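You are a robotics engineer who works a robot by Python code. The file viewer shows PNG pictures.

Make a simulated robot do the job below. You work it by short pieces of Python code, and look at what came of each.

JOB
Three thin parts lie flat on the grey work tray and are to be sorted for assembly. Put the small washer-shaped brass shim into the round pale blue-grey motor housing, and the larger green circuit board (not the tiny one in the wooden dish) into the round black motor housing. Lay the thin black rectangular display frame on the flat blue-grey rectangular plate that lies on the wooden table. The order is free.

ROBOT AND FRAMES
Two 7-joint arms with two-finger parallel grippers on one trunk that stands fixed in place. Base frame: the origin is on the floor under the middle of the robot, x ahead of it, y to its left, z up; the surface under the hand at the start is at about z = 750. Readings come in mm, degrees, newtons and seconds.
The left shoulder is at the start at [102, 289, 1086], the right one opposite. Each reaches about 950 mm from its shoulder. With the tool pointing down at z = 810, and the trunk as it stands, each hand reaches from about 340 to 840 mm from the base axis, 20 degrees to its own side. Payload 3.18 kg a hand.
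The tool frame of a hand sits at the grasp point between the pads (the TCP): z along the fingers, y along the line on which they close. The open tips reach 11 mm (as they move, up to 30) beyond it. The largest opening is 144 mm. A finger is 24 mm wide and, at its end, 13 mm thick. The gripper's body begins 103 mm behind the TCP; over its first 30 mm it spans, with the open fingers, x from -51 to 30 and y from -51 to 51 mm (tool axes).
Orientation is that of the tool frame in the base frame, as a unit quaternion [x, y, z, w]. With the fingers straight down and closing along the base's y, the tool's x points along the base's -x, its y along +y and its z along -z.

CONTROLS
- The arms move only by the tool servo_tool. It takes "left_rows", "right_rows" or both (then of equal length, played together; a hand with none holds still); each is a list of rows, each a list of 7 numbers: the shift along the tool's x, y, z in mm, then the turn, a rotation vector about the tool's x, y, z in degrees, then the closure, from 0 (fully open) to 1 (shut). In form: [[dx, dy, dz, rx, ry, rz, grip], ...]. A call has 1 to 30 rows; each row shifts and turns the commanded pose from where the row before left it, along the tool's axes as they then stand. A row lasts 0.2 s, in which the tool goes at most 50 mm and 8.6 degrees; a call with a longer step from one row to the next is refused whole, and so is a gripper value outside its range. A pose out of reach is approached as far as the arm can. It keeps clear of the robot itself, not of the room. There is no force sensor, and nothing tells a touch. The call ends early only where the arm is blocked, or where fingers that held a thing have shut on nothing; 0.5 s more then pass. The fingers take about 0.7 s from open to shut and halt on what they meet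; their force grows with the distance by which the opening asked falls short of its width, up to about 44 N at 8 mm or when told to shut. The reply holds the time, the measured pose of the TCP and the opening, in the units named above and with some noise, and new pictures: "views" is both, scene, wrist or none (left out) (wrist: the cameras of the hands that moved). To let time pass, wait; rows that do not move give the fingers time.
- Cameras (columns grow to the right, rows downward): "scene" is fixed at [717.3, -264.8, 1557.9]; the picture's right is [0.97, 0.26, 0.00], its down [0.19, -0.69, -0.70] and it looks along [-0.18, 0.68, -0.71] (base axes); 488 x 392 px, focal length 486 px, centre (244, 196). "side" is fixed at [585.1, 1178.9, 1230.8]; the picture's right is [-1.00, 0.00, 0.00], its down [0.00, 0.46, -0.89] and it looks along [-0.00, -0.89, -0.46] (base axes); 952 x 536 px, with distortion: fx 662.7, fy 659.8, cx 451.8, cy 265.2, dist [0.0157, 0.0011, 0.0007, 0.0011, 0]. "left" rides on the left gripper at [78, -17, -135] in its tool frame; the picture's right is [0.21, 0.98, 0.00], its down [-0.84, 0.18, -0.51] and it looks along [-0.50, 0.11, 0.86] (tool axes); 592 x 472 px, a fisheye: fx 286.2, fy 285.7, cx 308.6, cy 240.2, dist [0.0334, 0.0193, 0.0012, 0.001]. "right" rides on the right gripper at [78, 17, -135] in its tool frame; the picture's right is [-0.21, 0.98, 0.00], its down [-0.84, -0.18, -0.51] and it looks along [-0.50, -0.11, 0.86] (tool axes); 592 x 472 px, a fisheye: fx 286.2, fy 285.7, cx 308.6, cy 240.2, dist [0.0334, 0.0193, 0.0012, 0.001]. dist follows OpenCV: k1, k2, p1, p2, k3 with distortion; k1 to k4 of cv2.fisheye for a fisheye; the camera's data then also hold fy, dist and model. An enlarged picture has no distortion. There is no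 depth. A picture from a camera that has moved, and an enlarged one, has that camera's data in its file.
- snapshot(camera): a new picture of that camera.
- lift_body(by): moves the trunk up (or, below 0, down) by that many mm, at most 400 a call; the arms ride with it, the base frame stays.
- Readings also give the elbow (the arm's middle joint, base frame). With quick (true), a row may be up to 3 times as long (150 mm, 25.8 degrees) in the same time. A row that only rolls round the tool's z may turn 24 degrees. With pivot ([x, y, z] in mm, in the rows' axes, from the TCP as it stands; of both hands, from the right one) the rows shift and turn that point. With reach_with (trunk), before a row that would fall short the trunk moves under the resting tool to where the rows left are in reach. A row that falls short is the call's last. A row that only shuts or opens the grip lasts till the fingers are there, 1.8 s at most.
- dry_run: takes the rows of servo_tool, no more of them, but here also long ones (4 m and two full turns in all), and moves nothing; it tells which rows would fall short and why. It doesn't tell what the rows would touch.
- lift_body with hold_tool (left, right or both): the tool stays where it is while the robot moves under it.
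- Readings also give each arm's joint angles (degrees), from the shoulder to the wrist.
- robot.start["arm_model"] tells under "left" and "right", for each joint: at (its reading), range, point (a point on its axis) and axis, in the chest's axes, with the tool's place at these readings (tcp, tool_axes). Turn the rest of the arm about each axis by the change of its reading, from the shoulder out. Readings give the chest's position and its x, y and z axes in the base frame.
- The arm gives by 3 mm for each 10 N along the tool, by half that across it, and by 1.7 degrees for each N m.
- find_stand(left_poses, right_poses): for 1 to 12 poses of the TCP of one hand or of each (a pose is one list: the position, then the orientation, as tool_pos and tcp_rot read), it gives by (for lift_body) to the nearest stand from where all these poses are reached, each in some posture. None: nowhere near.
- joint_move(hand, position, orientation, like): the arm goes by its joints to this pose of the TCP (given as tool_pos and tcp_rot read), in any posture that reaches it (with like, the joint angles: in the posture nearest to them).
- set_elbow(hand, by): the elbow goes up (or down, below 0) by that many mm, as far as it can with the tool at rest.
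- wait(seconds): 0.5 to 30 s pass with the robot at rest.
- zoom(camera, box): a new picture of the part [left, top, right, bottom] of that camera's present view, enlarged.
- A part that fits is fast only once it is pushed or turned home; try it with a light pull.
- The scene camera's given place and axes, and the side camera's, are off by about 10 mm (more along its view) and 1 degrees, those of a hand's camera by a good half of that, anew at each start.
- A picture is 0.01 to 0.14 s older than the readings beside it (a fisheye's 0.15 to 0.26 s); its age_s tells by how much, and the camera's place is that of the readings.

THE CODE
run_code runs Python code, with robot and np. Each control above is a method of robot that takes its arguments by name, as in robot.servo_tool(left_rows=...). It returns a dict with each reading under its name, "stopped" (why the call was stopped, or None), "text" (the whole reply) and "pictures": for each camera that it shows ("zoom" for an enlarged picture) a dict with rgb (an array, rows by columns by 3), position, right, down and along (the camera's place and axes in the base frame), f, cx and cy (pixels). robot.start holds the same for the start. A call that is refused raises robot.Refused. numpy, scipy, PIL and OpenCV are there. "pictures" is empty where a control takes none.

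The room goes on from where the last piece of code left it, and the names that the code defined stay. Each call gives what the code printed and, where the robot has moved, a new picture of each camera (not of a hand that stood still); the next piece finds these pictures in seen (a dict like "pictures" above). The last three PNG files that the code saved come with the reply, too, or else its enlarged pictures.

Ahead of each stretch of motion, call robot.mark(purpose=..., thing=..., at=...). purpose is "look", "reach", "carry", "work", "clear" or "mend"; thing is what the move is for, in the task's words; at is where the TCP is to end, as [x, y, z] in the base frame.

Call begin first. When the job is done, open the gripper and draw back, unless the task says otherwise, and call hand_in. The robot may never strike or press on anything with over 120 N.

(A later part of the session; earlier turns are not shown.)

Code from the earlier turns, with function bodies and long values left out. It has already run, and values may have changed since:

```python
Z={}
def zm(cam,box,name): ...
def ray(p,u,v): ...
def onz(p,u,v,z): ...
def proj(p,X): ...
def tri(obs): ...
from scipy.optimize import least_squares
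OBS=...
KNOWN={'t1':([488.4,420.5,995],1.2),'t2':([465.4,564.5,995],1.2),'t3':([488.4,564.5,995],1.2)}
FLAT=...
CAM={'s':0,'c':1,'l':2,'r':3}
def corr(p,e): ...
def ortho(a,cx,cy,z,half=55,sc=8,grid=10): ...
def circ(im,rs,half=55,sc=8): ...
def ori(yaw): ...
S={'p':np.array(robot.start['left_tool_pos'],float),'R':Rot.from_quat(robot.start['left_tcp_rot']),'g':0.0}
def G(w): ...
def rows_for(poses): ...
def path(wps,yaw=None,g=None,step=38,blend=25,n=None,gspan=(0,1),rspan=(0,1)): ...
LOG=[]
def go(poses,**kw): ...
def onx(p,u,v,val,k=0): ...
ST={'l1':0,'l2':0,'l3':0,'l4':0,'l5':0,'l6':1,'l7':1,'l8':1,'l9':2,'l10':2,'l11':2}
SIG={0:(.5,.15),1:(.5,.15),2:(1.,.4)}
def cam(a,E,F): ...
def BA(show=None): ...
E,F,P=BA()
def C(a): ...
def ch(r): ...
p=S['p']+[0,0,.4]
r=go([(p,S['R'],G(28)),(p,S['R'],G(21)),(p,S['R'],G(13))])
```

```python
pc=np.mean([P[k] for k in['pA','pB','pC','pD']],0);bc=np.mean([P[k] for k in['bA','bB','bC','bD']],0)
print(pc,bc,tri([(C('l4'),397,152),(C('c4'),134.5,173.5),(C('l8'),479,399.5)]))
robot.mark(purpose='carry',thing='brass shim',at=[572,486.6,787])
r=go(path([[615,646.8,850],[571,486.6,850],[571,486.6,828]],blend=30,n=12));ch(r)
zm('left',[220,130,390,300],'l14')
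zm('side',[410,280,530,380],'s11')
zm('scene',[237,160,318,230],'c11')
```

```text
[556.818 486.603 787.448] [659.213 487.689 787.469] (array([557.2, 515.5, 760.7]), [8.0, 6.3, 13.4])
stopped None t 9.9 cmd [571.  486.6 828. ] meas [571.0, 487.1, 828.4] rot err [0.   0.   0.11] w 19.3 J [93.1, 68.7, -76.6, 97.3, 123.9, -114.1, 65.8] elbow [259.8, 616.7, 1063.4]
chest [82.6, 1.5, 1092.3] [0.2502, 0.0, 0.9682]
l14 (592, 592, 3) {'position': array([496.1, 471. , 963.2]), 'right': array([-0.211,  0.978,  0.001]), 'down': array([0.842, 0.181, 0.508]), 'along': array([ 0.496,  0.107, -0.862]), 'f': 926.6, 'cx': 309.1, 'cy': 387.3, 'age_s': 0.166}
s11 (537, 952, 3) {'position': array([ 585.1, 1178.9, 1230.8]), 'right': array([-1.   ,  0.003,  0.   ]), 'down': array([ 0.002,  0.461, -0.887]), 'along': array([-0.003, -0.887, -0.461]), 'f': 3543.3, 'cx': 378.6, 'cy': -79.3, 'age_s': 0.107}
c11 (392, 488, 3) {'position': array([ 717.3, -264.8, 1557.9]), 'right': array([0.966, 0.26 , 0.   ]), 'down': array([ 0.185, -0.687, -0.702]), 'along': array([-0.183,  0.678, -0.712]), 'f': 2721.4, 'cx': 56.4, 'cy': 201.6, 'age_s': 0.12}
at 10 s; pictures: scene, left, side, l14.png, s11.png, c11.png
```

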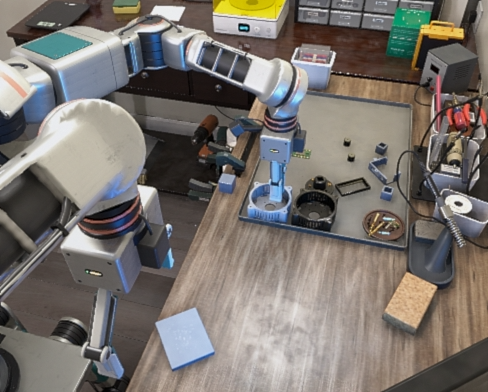

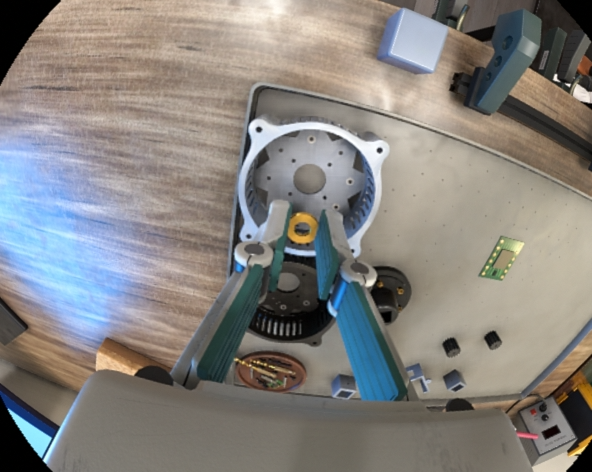

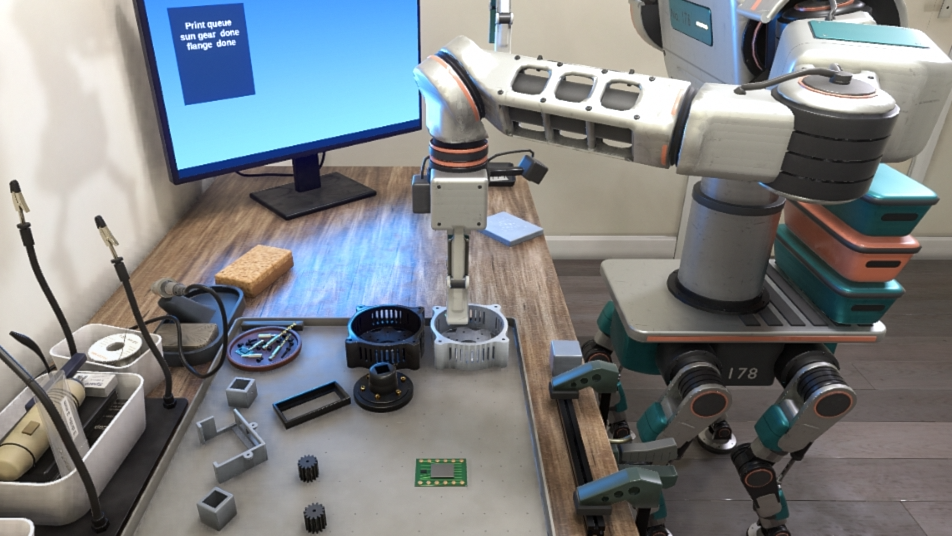

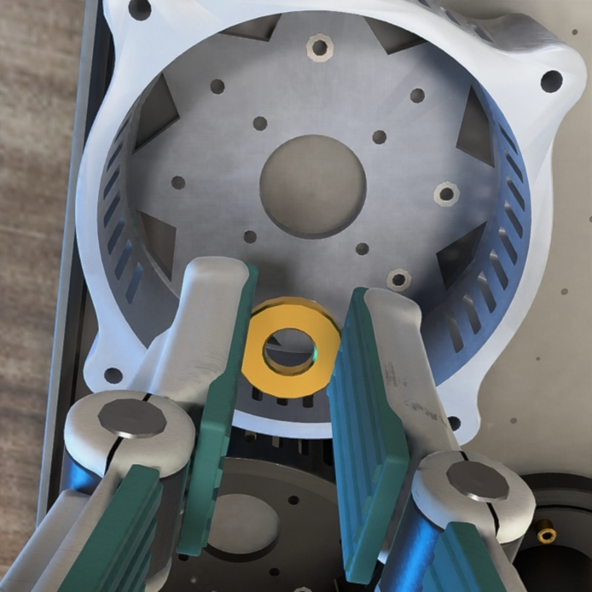

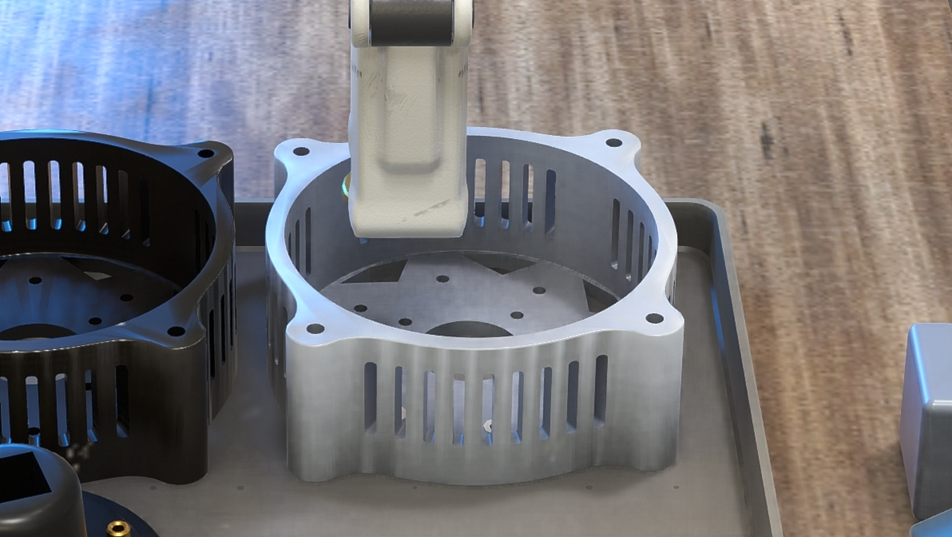

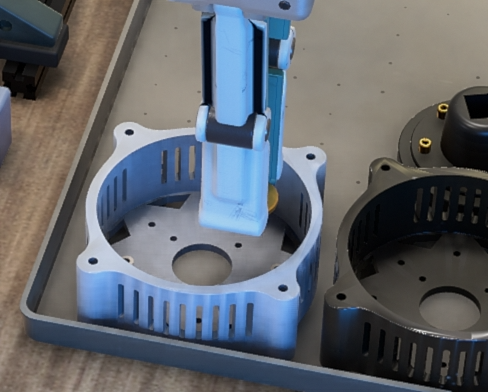

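```python
print(onz(C('l14'),290,351.5,799.5),onz(C('l14'),552,81.5,787.45),onz(C('l14'),113.5,375.5,787.45),onx(C('s11'),408,237,487+9.7+12,1))
print(tri([(C('l14'),446.5,194),(C('c4'),134.5,173.5),(C('l4'),397,152)]))
robot.mark(purpose='carry',thing='brass shim',at=[572.3,486.6,786.3])
r=go(path([[572.3,486.3,786.3]],n=6));ch(r)
zm('left',[220,130,390,300],'l15')
zm('side',[410,280,530,380],'s12')
zm('scene',[237,160,318,230],'c12')
```

```text
[576.753 486.647 799.5  ] [517.518 523.097 787.45 ] [597.211 451.586 787.45 ] [571.809 508.7   800.138]
(array([551.5, 517.5, 754.1]), [0.6, 0.5, 0.1])
stopped None t 11.5 cmd [572.3 486.3 786.3] meas [572.5, 485.0, 787.0] rot err [ 0.11 -0.11  0.  ] w 19.3 J [88.3, 68.2, -76.7, 96.8, 118.3, -107.9, 62.5] elbow [260.4, 613.6, 1047.8]
chest [82.6, 1.5, 1092.3] [0.2502, 0.0, 0.9682]
l15 (592, 592, 3) {'position': array([496.5, 469. , 922.4]), 'right': array([-0.21 ,  0.978, -0.001]), 'down': array([0.842, 0.181, 0.508]), 'along': array([ 0.497,  0.106, -0.861]), 'f': 926.6, 'cx': 309.1, 'cy': 387.3, 'age_s': 0.165}
s12 (537, 952, 3) {'position': array([ 585.1, 1178.9, 1230.8]), 'right': array([-1.   ,  0.003,  0.   ]), 'down': array([ 0.002,  0.461, -0.887]), 'along': array([-0.003, -0.887, -0.461]), 'f': 3543.3, 'cx': 378.6, 'cy': -79.3, 'age_s': 0.106}
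c12 (392, 488, 3) {'position': array([ 717.3, -264.8, 1557.9]), 'right': array([0.966, 0.26 , 0.   ]), 'down': array([ 0.185, -0.687, -0.702]), 'along': array([-0.183,  0.678, -0.712]), 'f': 2721.4, 'cx': 56.4, 'cy': 201.6, 'age_s': 0.119}
at 12 s; pictures: scene, left, side, l15.png, s12.png, c12.png
```

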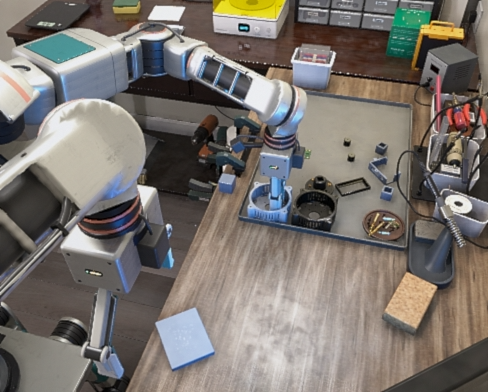

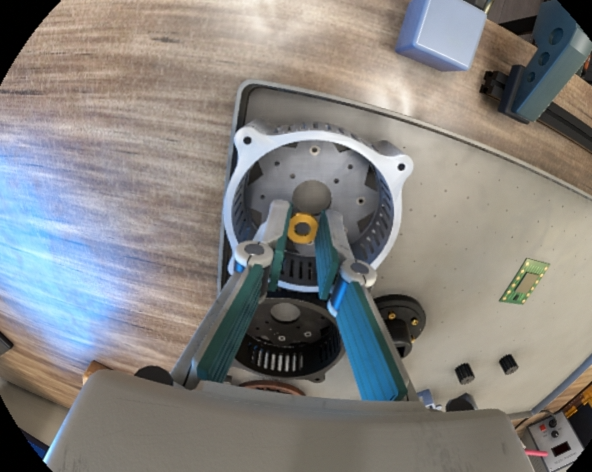

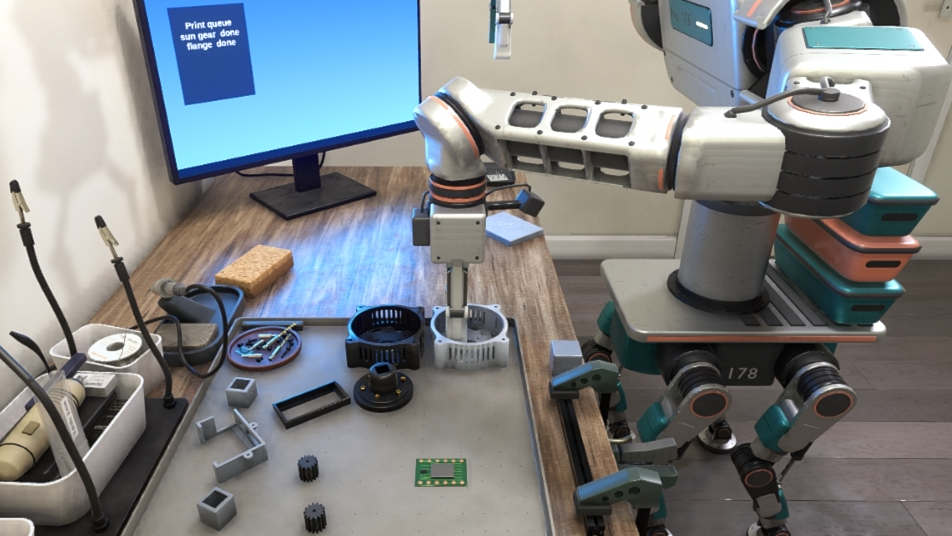

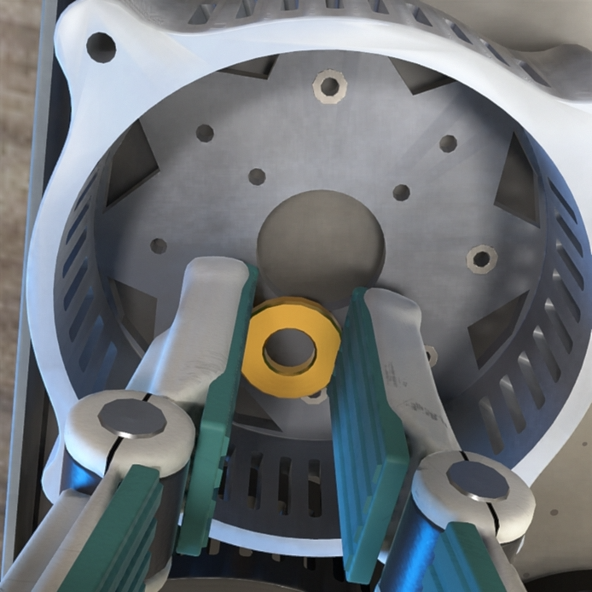

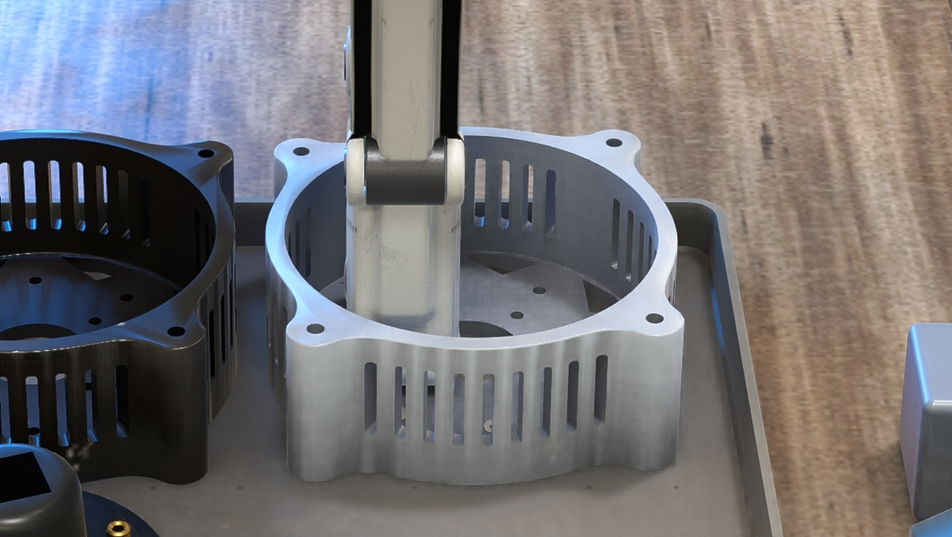

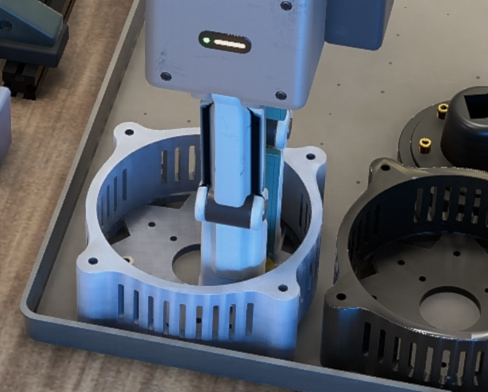

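```python
robot.mark(purpose='clear',thing='brass shim',at=[572.3,486.3,835])
p=S['p'].copy()
r=go([(p,S['R'],G(27))]);ch(r)
r=go(path([[572.3,486.3,832]],n=4))
robot.mark(purpose='reach',thing='larger green circuit board',at=[590,699.9,781])
r=go(path([[573,495,845],[590,699.9,845],[590,699.9,797]],g=G(50),blend=45,n=10,gspan=(.1,.8)));ch(r)
zm('left',[235,160,375,300],'l16')
zm('side',[390,410,490,500],'s13')
zm('scene',[237,160,318,230],'c13')
```

```text
stopped None t 12.3 cmd [572.3 486.3 786.3] meas [572.8, 485.3, 786.7] rot err [0.   0.   0.11] w 27.7 J [88.3, 68.2, -76.7, 96.7, 118.3, -107.9, 62.4] elbow [260.4, 613.6, 1047.8]
chest [82.7, 1.5, 1092.3] [0.2503, 0.0, 0.9682]
stopped None t 13.5 cmd [572.3 486.3 832. ] meas [571.1, 484.8, 833.3] rot err [ 0.11 -0.11  0.11] w 27.7 J [93.3, 68.7, -76.1, 97.5, 124.4, -115.0, 66.4] elbow [258.8, 616.9, 1062.0]
stopped None t 16.0 cmd [590.  699.9 797. ] meas [589.1, 699.4, 798.8] rot err [0.23 0.   0.  ] w 49.0 J [89.4, 68.2, -72.5, 59.9, 118.6, -109.6, 26.2] elbow [262.4, 617.5, 1054.2]
chest [83.7, -0.0, 1090.6] [0.2526, 0.0, 0.9676]
l16 (592, 592, 3) {'position': array([512.8, 682.6, 933.1]), 'right': array([-0.206,  0.979,  0.003]), 'down': array([0.843, 0.176, 0.508]), 'along': array([ 0.497,  0.107, -0.861]), 'f': 1159.3, 'cx': 311.6, 'cy': 340.6, 'age_s': 0.196}
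s13 (537, 952, 3) {'position': array([ 585.1, 1178.9, 1230.8]), 'right': array([-1.   ,  0.003,  0.   ]), 'down': array([ 0.002,  0.461, -0.887]), 'along': array([-0.003, -0.887, -0.461]), 'f': 3953.0, 'cx': 546.4, 'cy': -866.5, 'age_s': 0.104}
c13 (392, 488, 3) {'position': array([ 717.3, -264.8, 1557.9]), 'right': array([0.966, 0.26 , 0.   ]), 'down': array([ 0.185, -0.687, -0.702]), 'along': array([-0.183,  0.678, -0.712]), 'f': 2721.4, 'cx': 56.4, 'cy': 201.6, 'age_s': 0.117}
at 16 s; pictures: scene, left, side, l16.png, s13.png, c13.png
```

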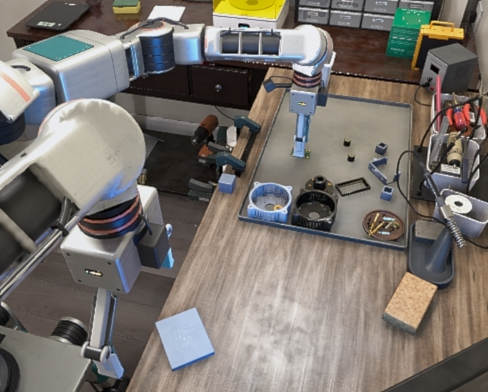

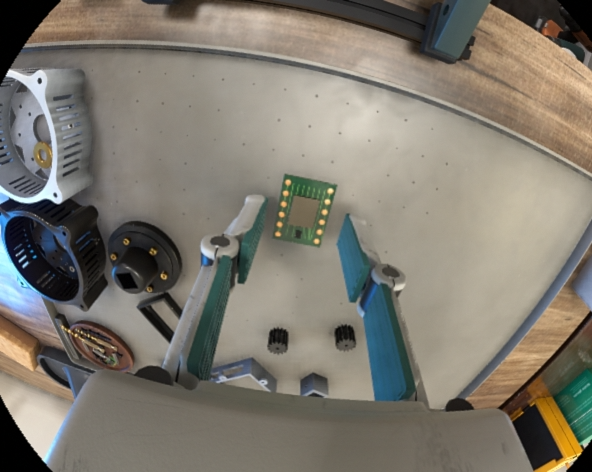

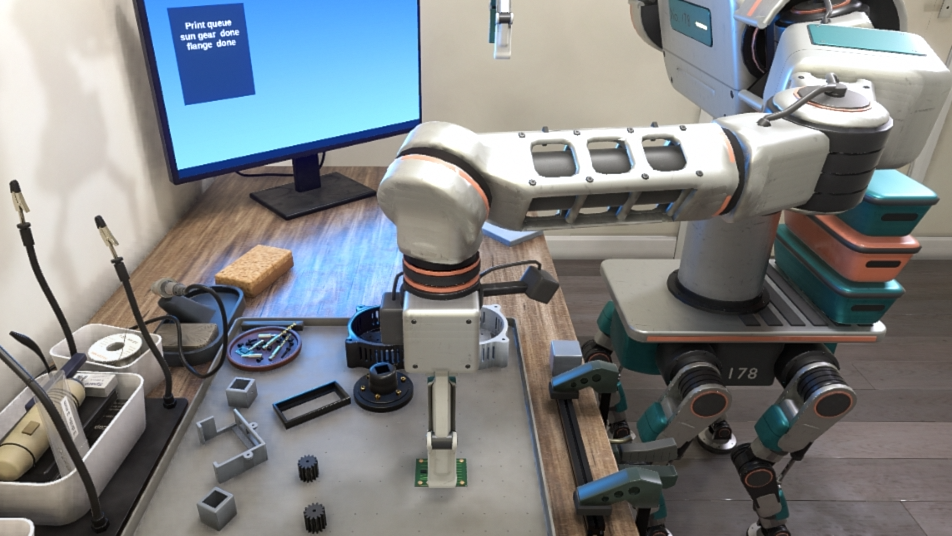

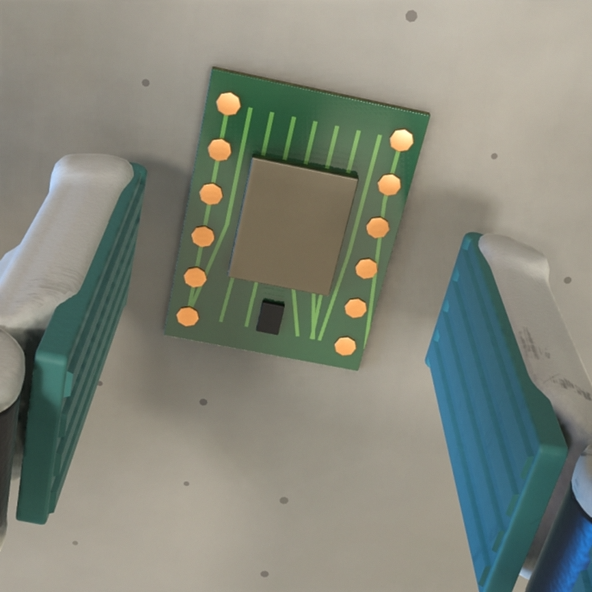

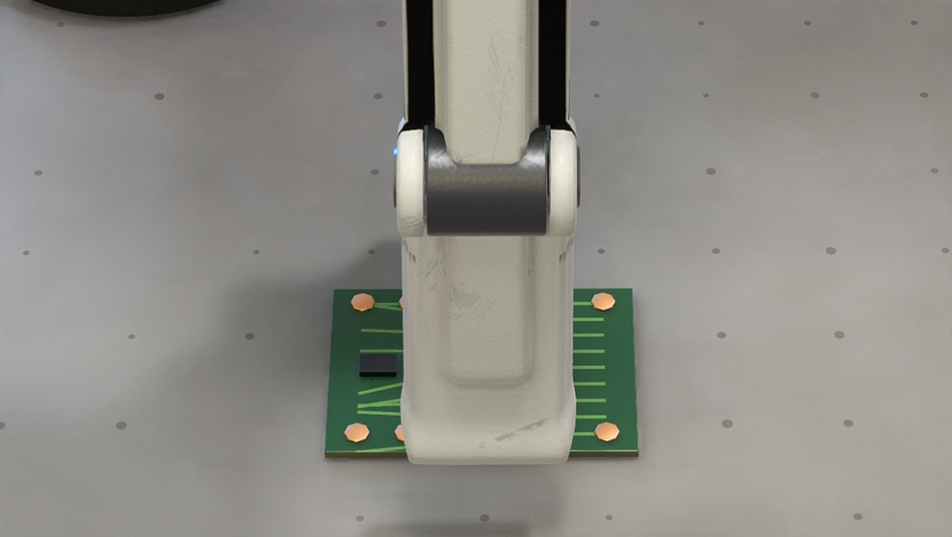

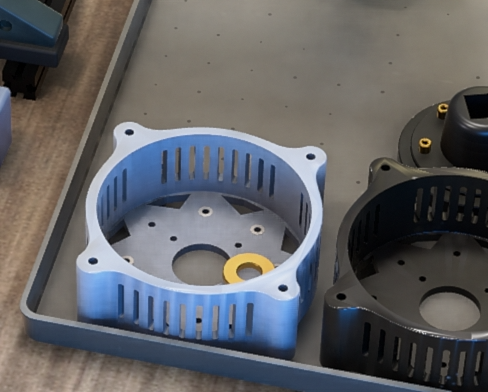

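```python
def pnp(a,pairs):
    p=corr(Z[a],E[2])
    s=least_squares(lambda e:np.r_[np.concatenate([(proj(corr(p,e),X)-uv)/.7 for X,uv in pairs]),e/np.repeat([1,.15],3)],np.zeros(6))
    q=corr(p,s.x);print(a,s.x,s.cost,q['position']);return q
q=pnp('l16',[(P['g1'],(212.5,69)),(P['g2'],(430,114.5)),(P['g3'],(358,370)),(P['g4'],(163.5,333))])
print(onx(q,425.5,361,589.3+12.3),onx(q,464,233,589.3-12.3),onx(q,147,164,589.3-12.3))
q9=C('l9');print(onx(q9,401,263,565.2+12.3),onx(q9,444,108,565.2-12.3),onx(q9,174,49,565.2-12.3))
print(onx(C('s13'),489,464,699.6+24.5+12,1),onx(C('s8'),518,464,620.1+17.75+12,1))
```

```text
l16 [ 1.554  0.039 -0.68  -0.032  0.187 -0.128] 3.548337555962752 [507.253 683.816 933.594]
[601.6   725.73  767.248] [577.    725.072 768.396] [577.    674.819 766.755]
[577.5   637.903 751.084] [552.9   637.322 751.737] [552.9   601.186 750.752]
[588.717 736.1   767.669] [564.924 649.85  752.548]
at 16 s; pictures: none, as the robot has not moved
```

```python
r=go(path([[590.6,699.9,780.7]],n=4));ch(r)
zm('left',[235,160,375,300],'l17')
zm('side',[390,430,490,520],'s14')
```

```text
stopped None t 17.1 cmd [590.6 699.9 780.7] meas [590.5, 699.0, 782.0] rot err [ 0.23 -0.11  0.  ] w 49.0 J [87.7, 67.7, -72.4, 59.3, 117.5, -107.0, 24.8] elbow [263.0, 613.3, 1046.6]
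chest [83.5, -0.2, 1090.7] [0.2523, -0.0002, 0.9677]
l17 (592, 592, 3) {'position': array([513.8, 682.1, 917.6]), 'right': array([-0.208,  0.978,  0.002]), 'down': array([0.842, 0.178, 0.509]), 'along': array([ 0.498,  0.108, -0.861]), 'f': 1159.3, 'cx': 311.6, 'cy': 340.6, 'age_s': 0.195}
s14 (537, 952, 3) {'position': array([ 585.1, 1178.9, 1230.8]), 'right': array([-1.   ,  0.003,  0.   ]), 'down': array([ 0.002,  0.461, -0.887]), 'along': array([-0.003, -0.887, -0.461]), 'f': 3956.7, 'cx': 546.5, 'cy': -986.5, 'age_s': 0.103}
at 17 s; pictures: scene, left, side, l17.png, s14.png
```

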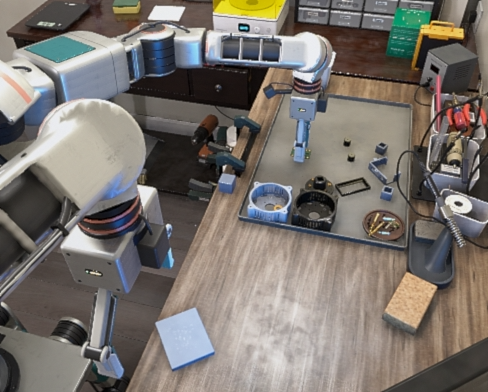

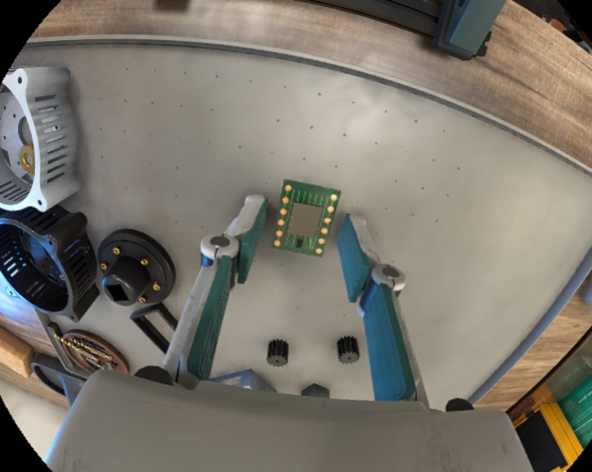

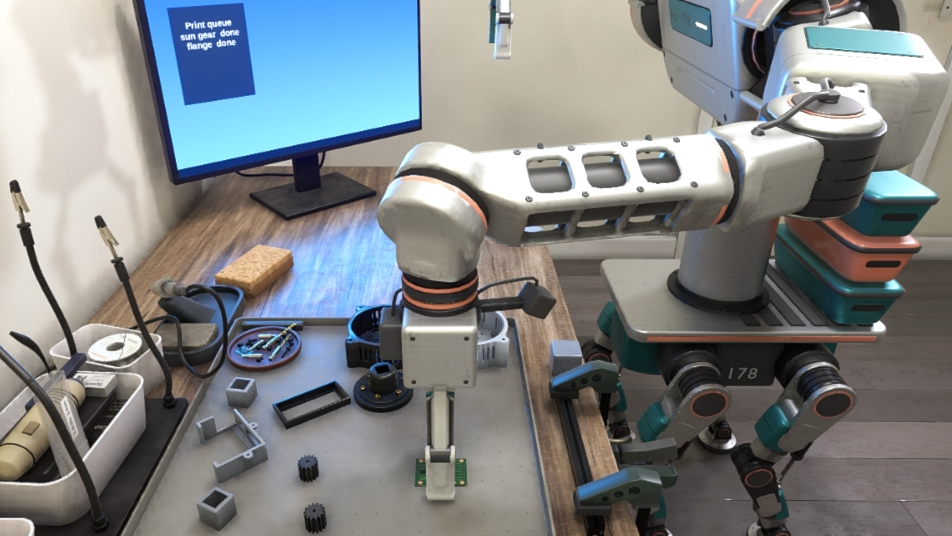

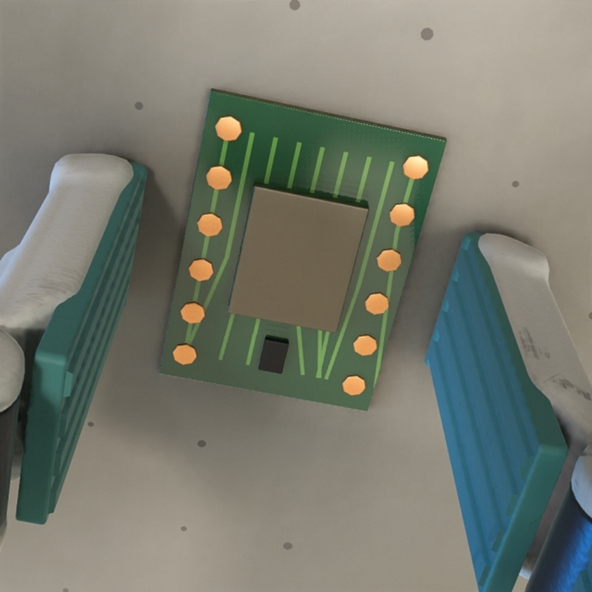

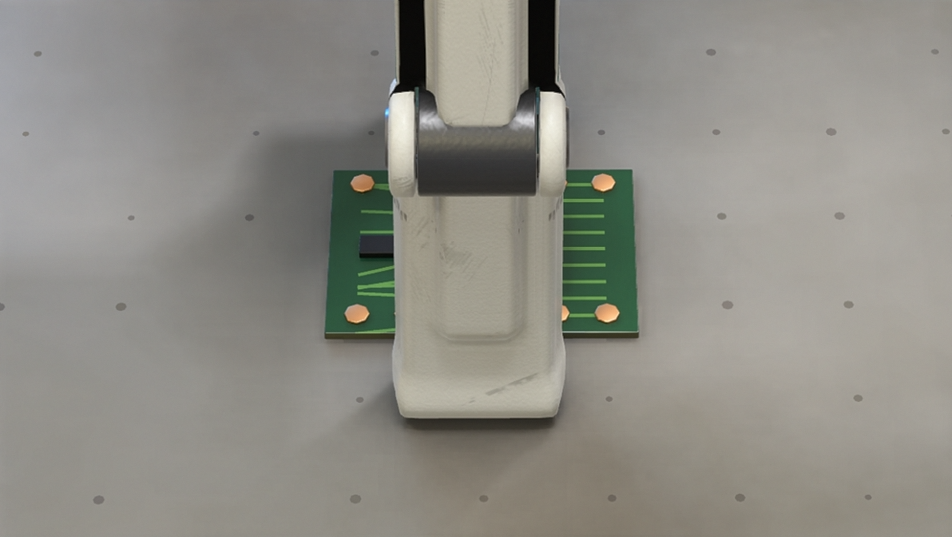

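```python
p=S['p'].copy()
r=go([(p,S['R'],G(43)),(p,S['R'],G(36)),(p,S['R'],G(28))]);ch(r)
zm('left',[235,160,375,300],'l18')
zm('side',[390,430,490,520],'s15')
```

```text
stopped None t 23.7 cmd [590.6 699.9 780.7] meas [590.5, 699.4, 783.3] rot err [ 0.11 -0.23  0.  ] w 27.6 J [87.7, 67.7, -72.3, 59.3, 117.6, -107.1, 24.8] elbow [263.0, 613.3, 1046.6]
chest [83.5, -0.3, 1090.6] [0.2524, -0.0003, 0.9676]
l18 (592, 592, 3) {'position': array([514.3, 681.3, 916.9]), 'right': array([-0.206,  0.979,  0.002]), 'down': array([0.842, 0.176, 0.51 ]), 'along': array([ 0.499,  0.107, -0.86 ]), 'f': 1159.3, 'cx': 311.6, 'cy': 340.6, 'age_s': 0.192}
s15 (537, 952, 3) {'position': array([ 585.1, 1178.9, 1230.8]), 'right': array([-1.   ,  0.003,  0.   ]), 'down': array([ 0.002,  0.461, -0.887]), 'along': array([-0.003, -0.887, -0.461]), 'f': 3956.7, 'cx': 546.5, 'cy': -986.5, 'age_s': 0.1}
at 24 s; pictures: scene, left, side, l18.png, s15.png
```

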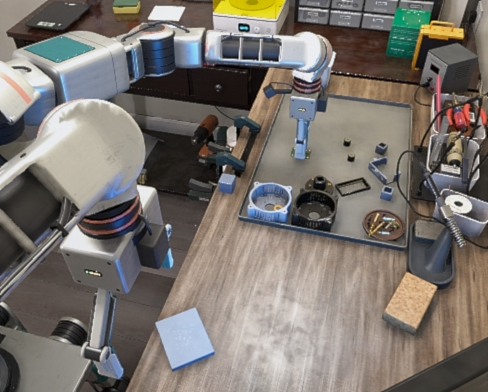

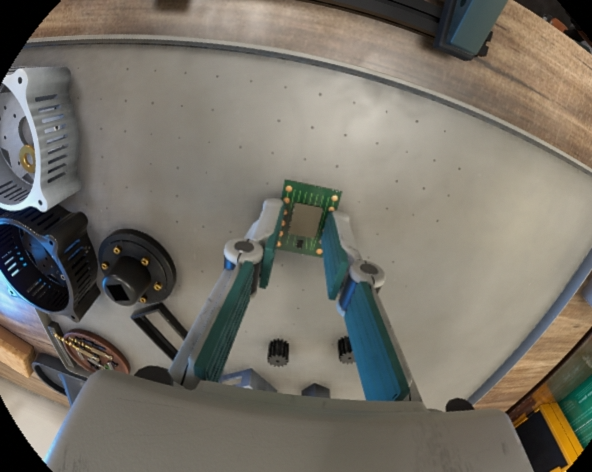

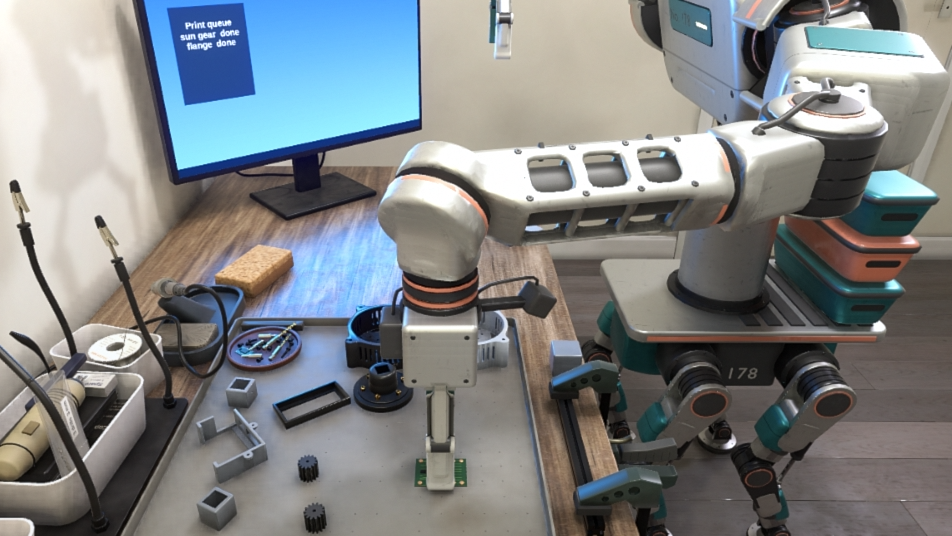

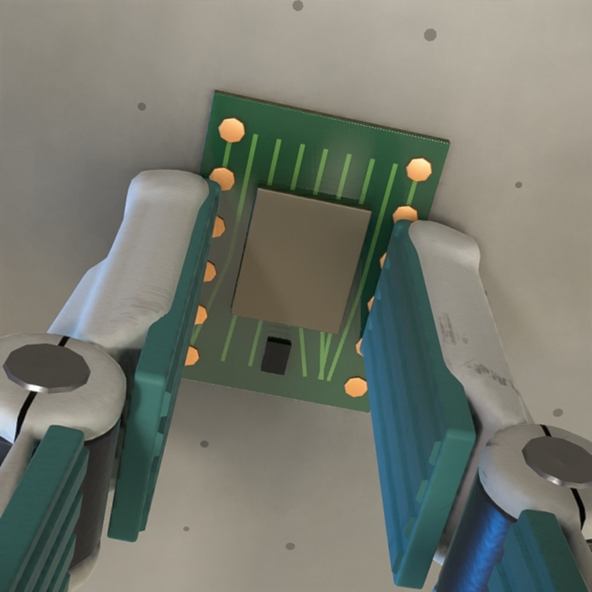

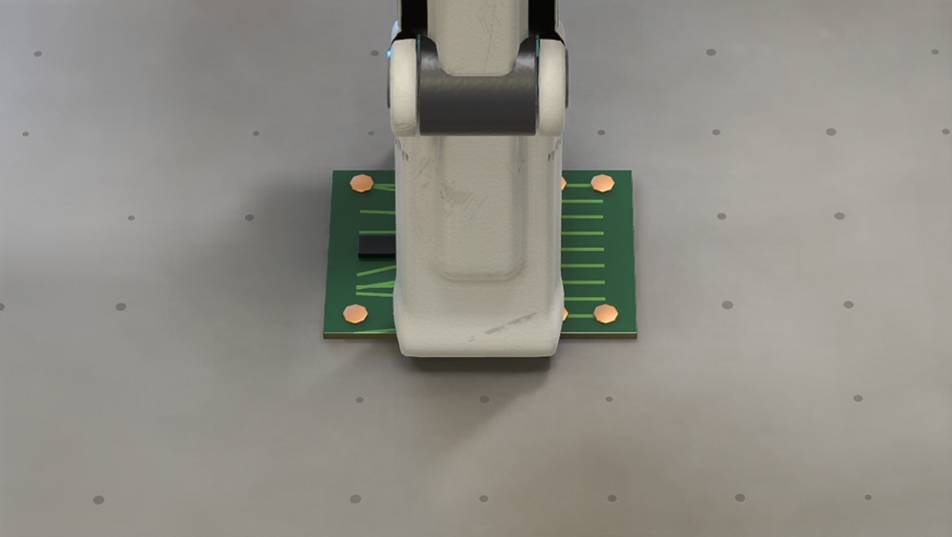

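```python
print(LOG[-1]['text'])
q17=pnp('l17',[(P['g1'],(211,90.5)),(P['g2'],(447,140)),(P['g3'],(367.5,410)),(P['g4'],(159,372))])
q18=pnp('l18',[(P['g1'],(214.5,92.5)),(P['g2'],(450,142)),(P['g3'],(370.5,412))])
print(onx(q17,425.5,361,590.5+12.3),onx(q17,464,233,590.5-12.3),onx(q17,147,164,590.5-12.3))
print(onx(q18,361,346,590.5+12.3),onx(q18,396,220,590.5-12.3),onx(q18,221,182,590.5-12.3))
for a,u,v,vj,w,y in[('s13',489,464,236,49,699.9),('s14',479,418,195,49,699.9),('s15',479,357,135,27.6,699.9),('s8',518,464,189,35.5,620.1),('s7',463,355.5,130,35.5,619)]:
    print(a,onx(C(a),u,v,y+w/2+12,1),onx(C(a),u,vj,y+w/2+15,1))
zm('left',[305,195,365,255],'l19')
zm('left',[245,185,305,245],'l20')
zm('scene',[280,135,320,170],'c14')
```

```text
t: 23.7
left_tool_pos: [590.5, 699.4, 783.3]
left_tcp_rot: [0.0, 1.0, 0.001, 0.002]
left_gripper_width: 27.6
left_joint angles: [87.7, 67.7, -72.3, 59.3, 117.6, -107.1, 24.8]
left_elbow: [263.0, 613.3, 1046.6]
right_tool_pos: [494.6, 8.1, 1045.6]
right_tcp_rot: [0.0, 1.0, 0.001, 0.0]
right_gripper_width: 143.8
right_joint angles: [137.8, 9.7, -95.9, 91.3, -92.4, 108.9, -135.3]
right_elbow: [410.6, -319.1, 1281.1]
left joints allow a turn about the tool's z of: [200.0, -150.0]
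trunk travel left (down, up): [-170.0, 199.0]
chest position: [83.5, -0.3, 1090.6]
chest axes: [[0.9676, 0.0001, -0.2524], [0.0, 1.0, 0.0003], [0.2524, -0.0003, 0.9676]]
l17 [ 1.316  0.207 -0.05  -0.057  0.14  -0.054] 1.9043687700708396 [508.753 683.174 917.628]
l18 [ 1.729 -0.086 -0.758 -0.008  0.179 -0.1  ] 3.0548073795304687 [508.571 682.656 917.387]
[602.8   724.917 752.394] [578.2   724.166 753.826] [578.2   674.307 752.267]
[602.8   713.321 751.082] [578.2   712.715 753.689] [578.2  685.23 752.77]
s13 [588.715 736.4   767.981] [588.587 739.4   817.103]
s14 [590.313 736.4   752.503] [590.12 739.4  801.76]
s15 [590.393 725.7   754.316] [590.2   728.7   803.498]
s8 [564.924 649.85  752.548] [565.696 652.85  802.325]
s7 [568.109 648.75  786.152] [568.78  651.75  836.142]
l19 (592, 592, 3) {'position': array([514.3, 681.3, 916.9]), 'right': array([-0.206,  0.979,  0.002]), 'down': array([0.842, 0.176, 0.51 ]), 'along': array([ 0.499,  0.107, -0.86 ]), 'f': 2208.4, 'cx': 87.6, 'cy': 416.2, 'age_s': 0.192}
l20 (592, 592, 3) {'position': array([514.3, 681.3, 916.9]), 'right': array([-0.206,  0.979,  0.002]), 'down': array([0.842, 0.176, 0.51 ]), 'along': array([ 0.499,  0.107, -0.86 ]), 'f': 2208.4, 'cx': 561.7, 'cy': 496.1, 'age_s': 0.192}
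c14 (392, 488, 3) {'position': array([ 717.3, -264.8, 1557.9]), 'right': array([0.966, 0.26 , 0.   ]), 'down': array([ 0.185, -0.687, -0.702]), 'along': array([-0.183,  0.678, -0.712]), 'f': 5442.8, 'cx': -383.2, 'cy': 683.2, 'age_s': 0.112}
at 24 s; pictures: l19.png, l20.png, c14.png
```

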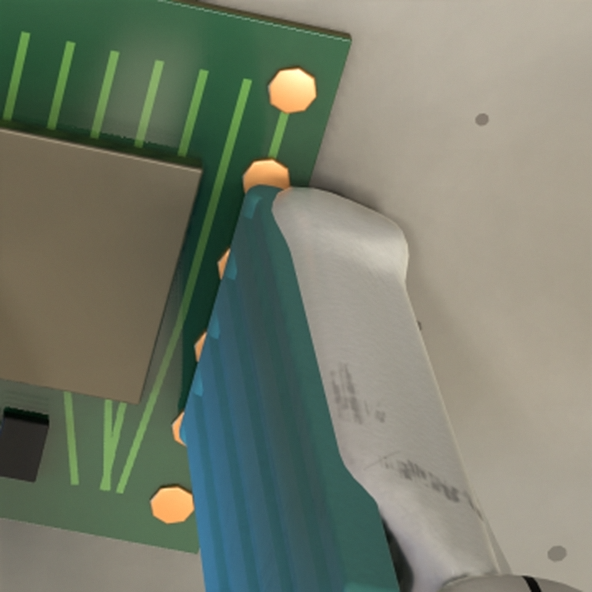

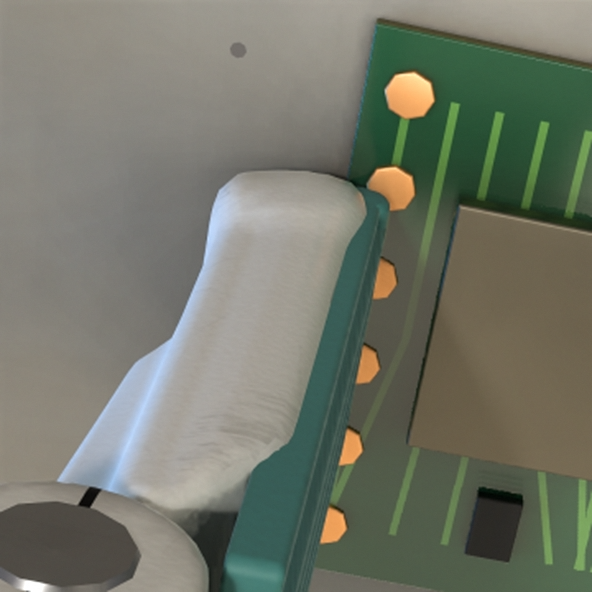

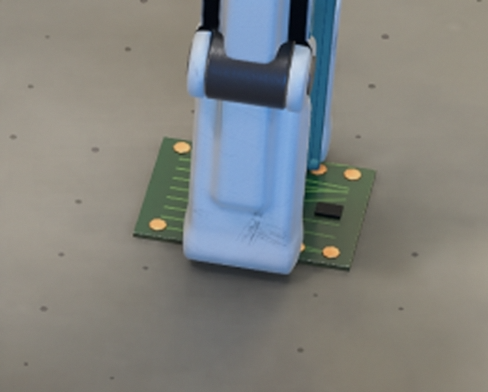

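```python
robot.mark(purpose='mend',thing='larger green circuit board',at=[590.5,700.1,778.2])
R_=S['R']
r=go([([590.5,700.1,782.5],R_,G(33)),([590.5,700.1,783],R_,G(43)),([590.5,700.1,782.5],R_,G(43)),([590.5,700.1,780.5],R_,G(43)),([590.5,700.1,778.2],R_,G(43))]);ch(r)
zm('left',[235,160,375,300],'l21')
zm('side',[390,430,490,520],'s16')
```

```text
stopped None t 25.4 cmd [590.5 700.1 778.2] meas [590.5, 699.8, 782.9] rot err [ 0.57 -0.23  0.  ] w 42.7 J [87.5, 67.7, -72.3, 59.6, 117.0, -106.7, 24.9] elbow [262.8, 615.8, 1049.1]
chest [82.5, 0.0, 1091.3] [0.2516, -0.0006, 0.9678]
l21 (592, 592, 3) {'position': array([513.8, 680.8, 917.7]), 'right': array([-0.207,  0.978,  0.009]), 'down': array([0.841, 0.173, 0.512]), 'along': array([ 0.5  ,  0.114, -0.859]), 'f': 1159.3, 'cx': 311.6, 'cy': 340.6, 'age_s': 0.191}
s16 (537, 952, 3) {'position': array([ 585.1, 1178.9, 1230.8]), 'right': array([-1.   ,  0.003,  0.   ]), 'down': array([ 0.002,  0.461, -0.887]), 'along': array([-0.003, -0.887, -0.461]), 'f': 3956.7, 'cx': 546.5, 'cy': -986.5, 'age_s': 0.099}
at 25 s; pictures: scene, left, side, l21.png, s16.png
```

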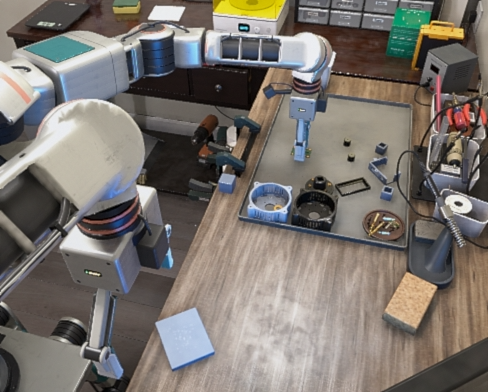

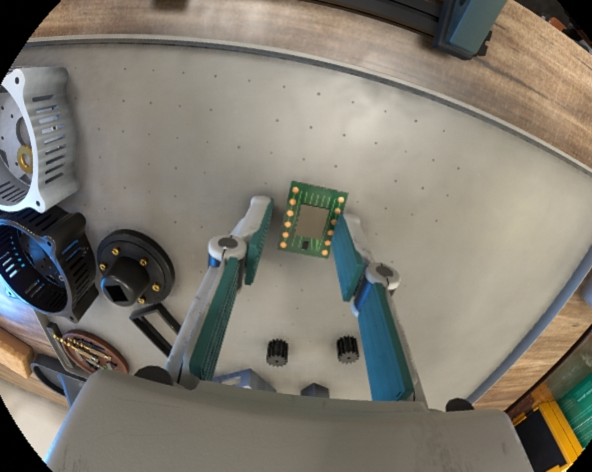

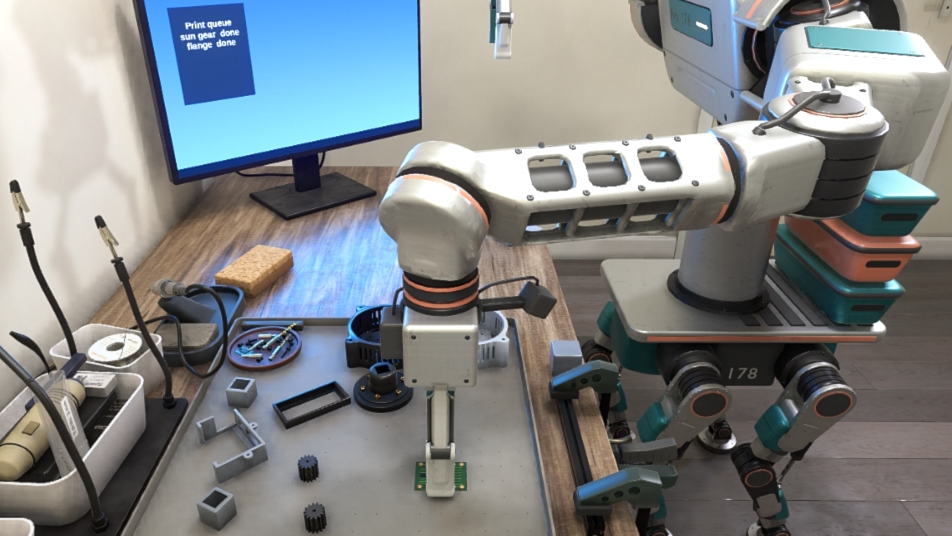

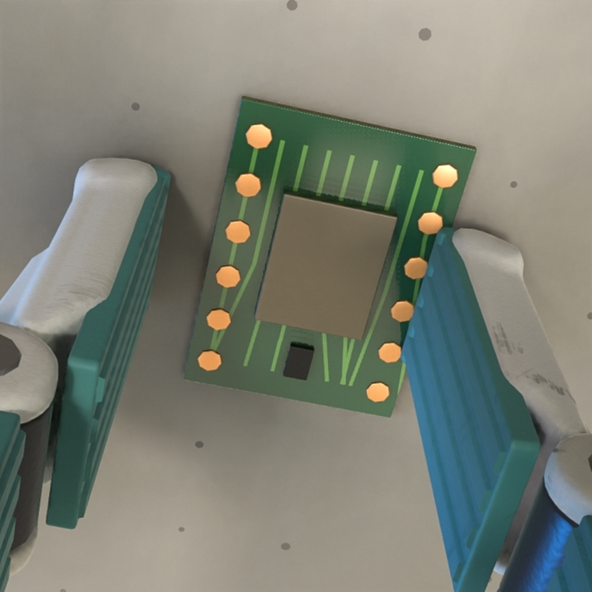

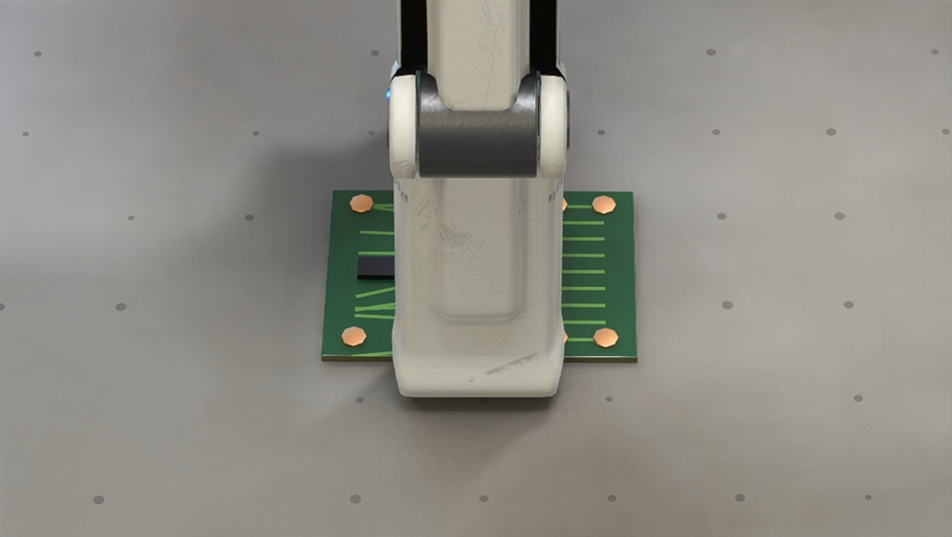

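```python
cs=np.array([onz(C('s16'),u,v,751.4) for u,v in[(633,192),(637.5,357.5),(321.5,356),(332.5,190.5)]]);print(cs,cs.mean(0))
c=cs.mean(0)
robot.mark(purpose='mend',thing='larger green circuit board',at=[c[0],c[1],778.4])
x,y=590.5,c[1]+.2
r=go([([590.5,700.1,783],R_,G(43)),([590.5,700.1,787],R_,G(43)),([x,(y+700.1)/2,788],R_,G(46.5)),([x,y,787],R_,G(46.5)),([x,y,784],R_,G(46.5)),([x,y,781],R_,G(46.5)),([x,y,778.4],R_,G(46.5))]);ch(r)
zm('left',[235,160,375,300],'l22')
zm('side',[390,430,490,520],'s17')
```

```text
[[565.022 686.92  751.4  ]
 [565.265 723.088 751.4  ]
 [615.427 722.634 751.4  ]
 [615.16  686.451 751.4  ]] [590.218 704.773 751.4  ]
stopped None t 27.1 cmd [590.5 705.  778.4] meas [591.8, 704.1, 782.7] rot err [ 0.11 -0.46  0.  ] w 46.5 J [87.4, 67.4, -71.7, 57.8, 117.3, -106.8, 23.5] elbow [265.6, 613.1, 1044.7]
chest [82.5, 0.1, 1091.4] [0.2515, -0.0005, 0.9679]
l22 (592, 592, 3) {'position': array([514.6, 687.3, 918.2]), 'right': array([-0.21 ,  0.978, -0.001]), 'down': array([0.839, 0.181, 0.513]), 'along': array([ 0.502,  0.107, -0.858]), 'f': 1159.3, 'cx': 311.6, 'cy': 340.6, 'age_s': 0.173}
s17 (537, 952, 3) {'position': array([ 585.1, 1178.9, 1230.8]), 'right': array([-1.   ,  0.003,  0.   ]), 'down': array([ 0.002,  0.461, -0.887]), 'along': array([-0.003, -0.887, -0.461]), 'f': 3956.7, 'cx': 546.5, 'cy': -986.5, 'age_s': 0.115}
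at 27 s; pictures: scene, left, side, l22.png, s17.png
```

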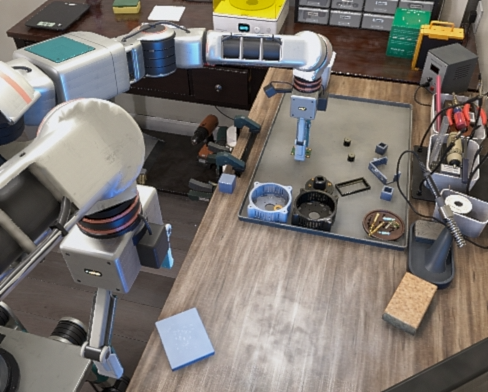

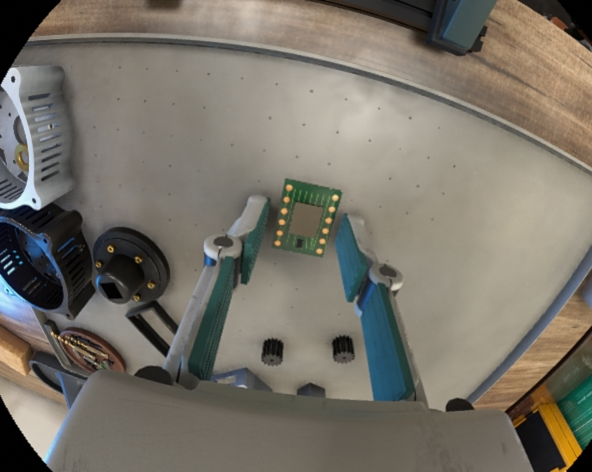

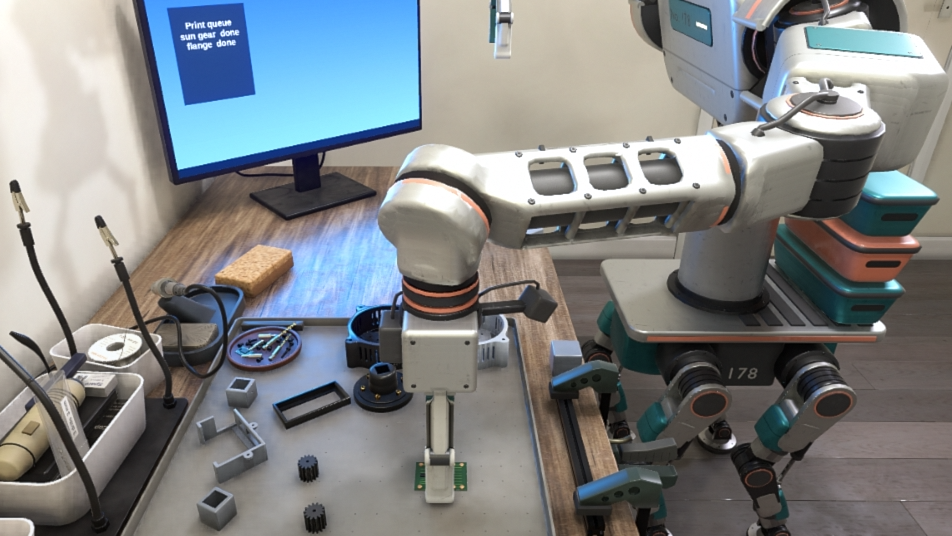

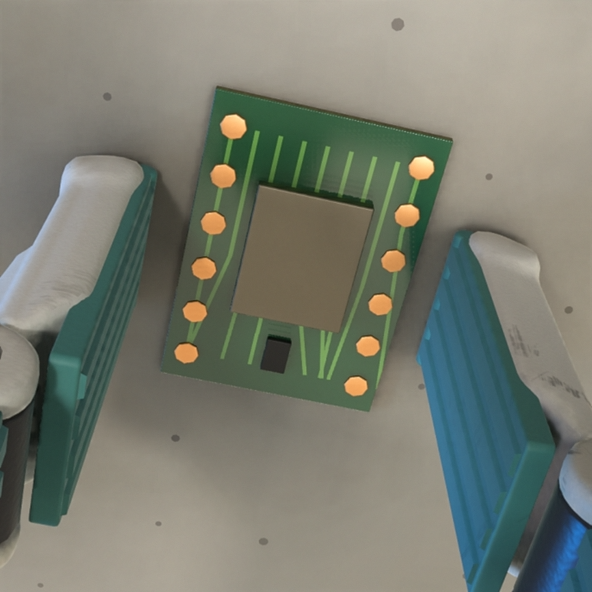

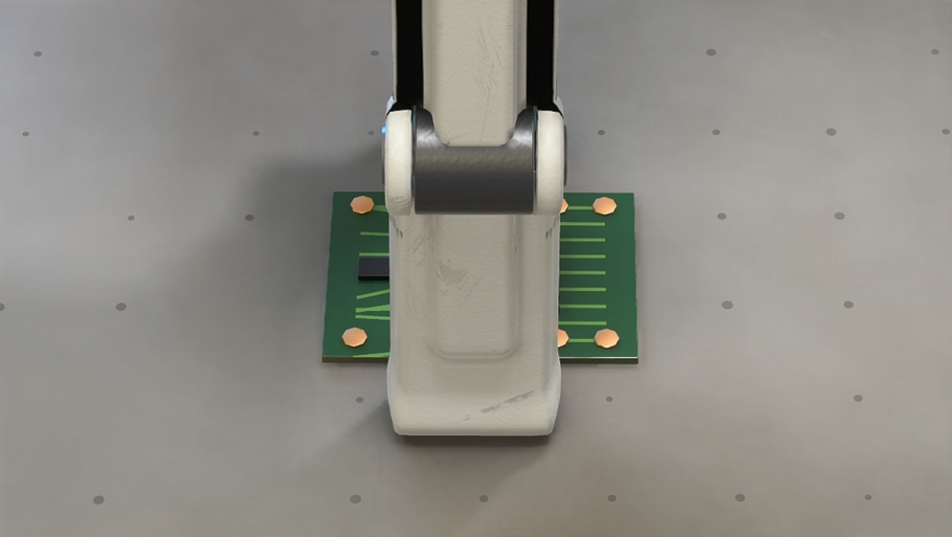

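```python
robot.mark(purpose='reach',thing='larger green circuit board',at=[590.5,705,778.4])
p=S['p'].copy()
r=go([(p,R_,G(42.5)),(p,R_,G(38.5)),(p,R_,G(34.5)),(p,R_,G(30))]);ch(r)
zm('left',[235,160,375,300],'l23')
zm('side',[390,430,490,520],'s18')
```

```text
stopped None t 33.0 cmd [590.5 705.  778.4] meas [590.6, 704.3, 783.0] rot err [ 0.11 -0.34  0.  ] w 28.7 J [87.5, 67.2, -71.7, 57.5, 117.4, -107.1, 23.5] elbow [265.5, 612.9, 1046.4]
chest [82.5, -0.2, 1091.2] [0.2518, -0.0008, 0.9678]
l23 (592, 592, 3) {'position': array([513.9, 688.5, 917.9]), 'right': array([-0.209,  0.978, -0.001]), 'down': array([0.84 , 0.18 , 0.512]), 'along': array([ 0.501,  0.106, -0.859]), 'f': 1159.3, 'cx': 311.6, 'cy': 340.6, 'age_s': 0.186}
s18 (537, 952, 3) {'position': array([ 585.1, 1178.9, 1230.8]), 'right': array([-1.   ,  0.003,  0.   ]), 'down': array([ 0.002,  0.461, -0.887]), 'along': array([-0.003, -0.887, -0.461]), 'f': 3956.7, 'cx': 546.5, 'cy': -986.5, 'age_s': 0.128}
at 33 s; pictures: scene, left, side, l23.png, s18.png
```

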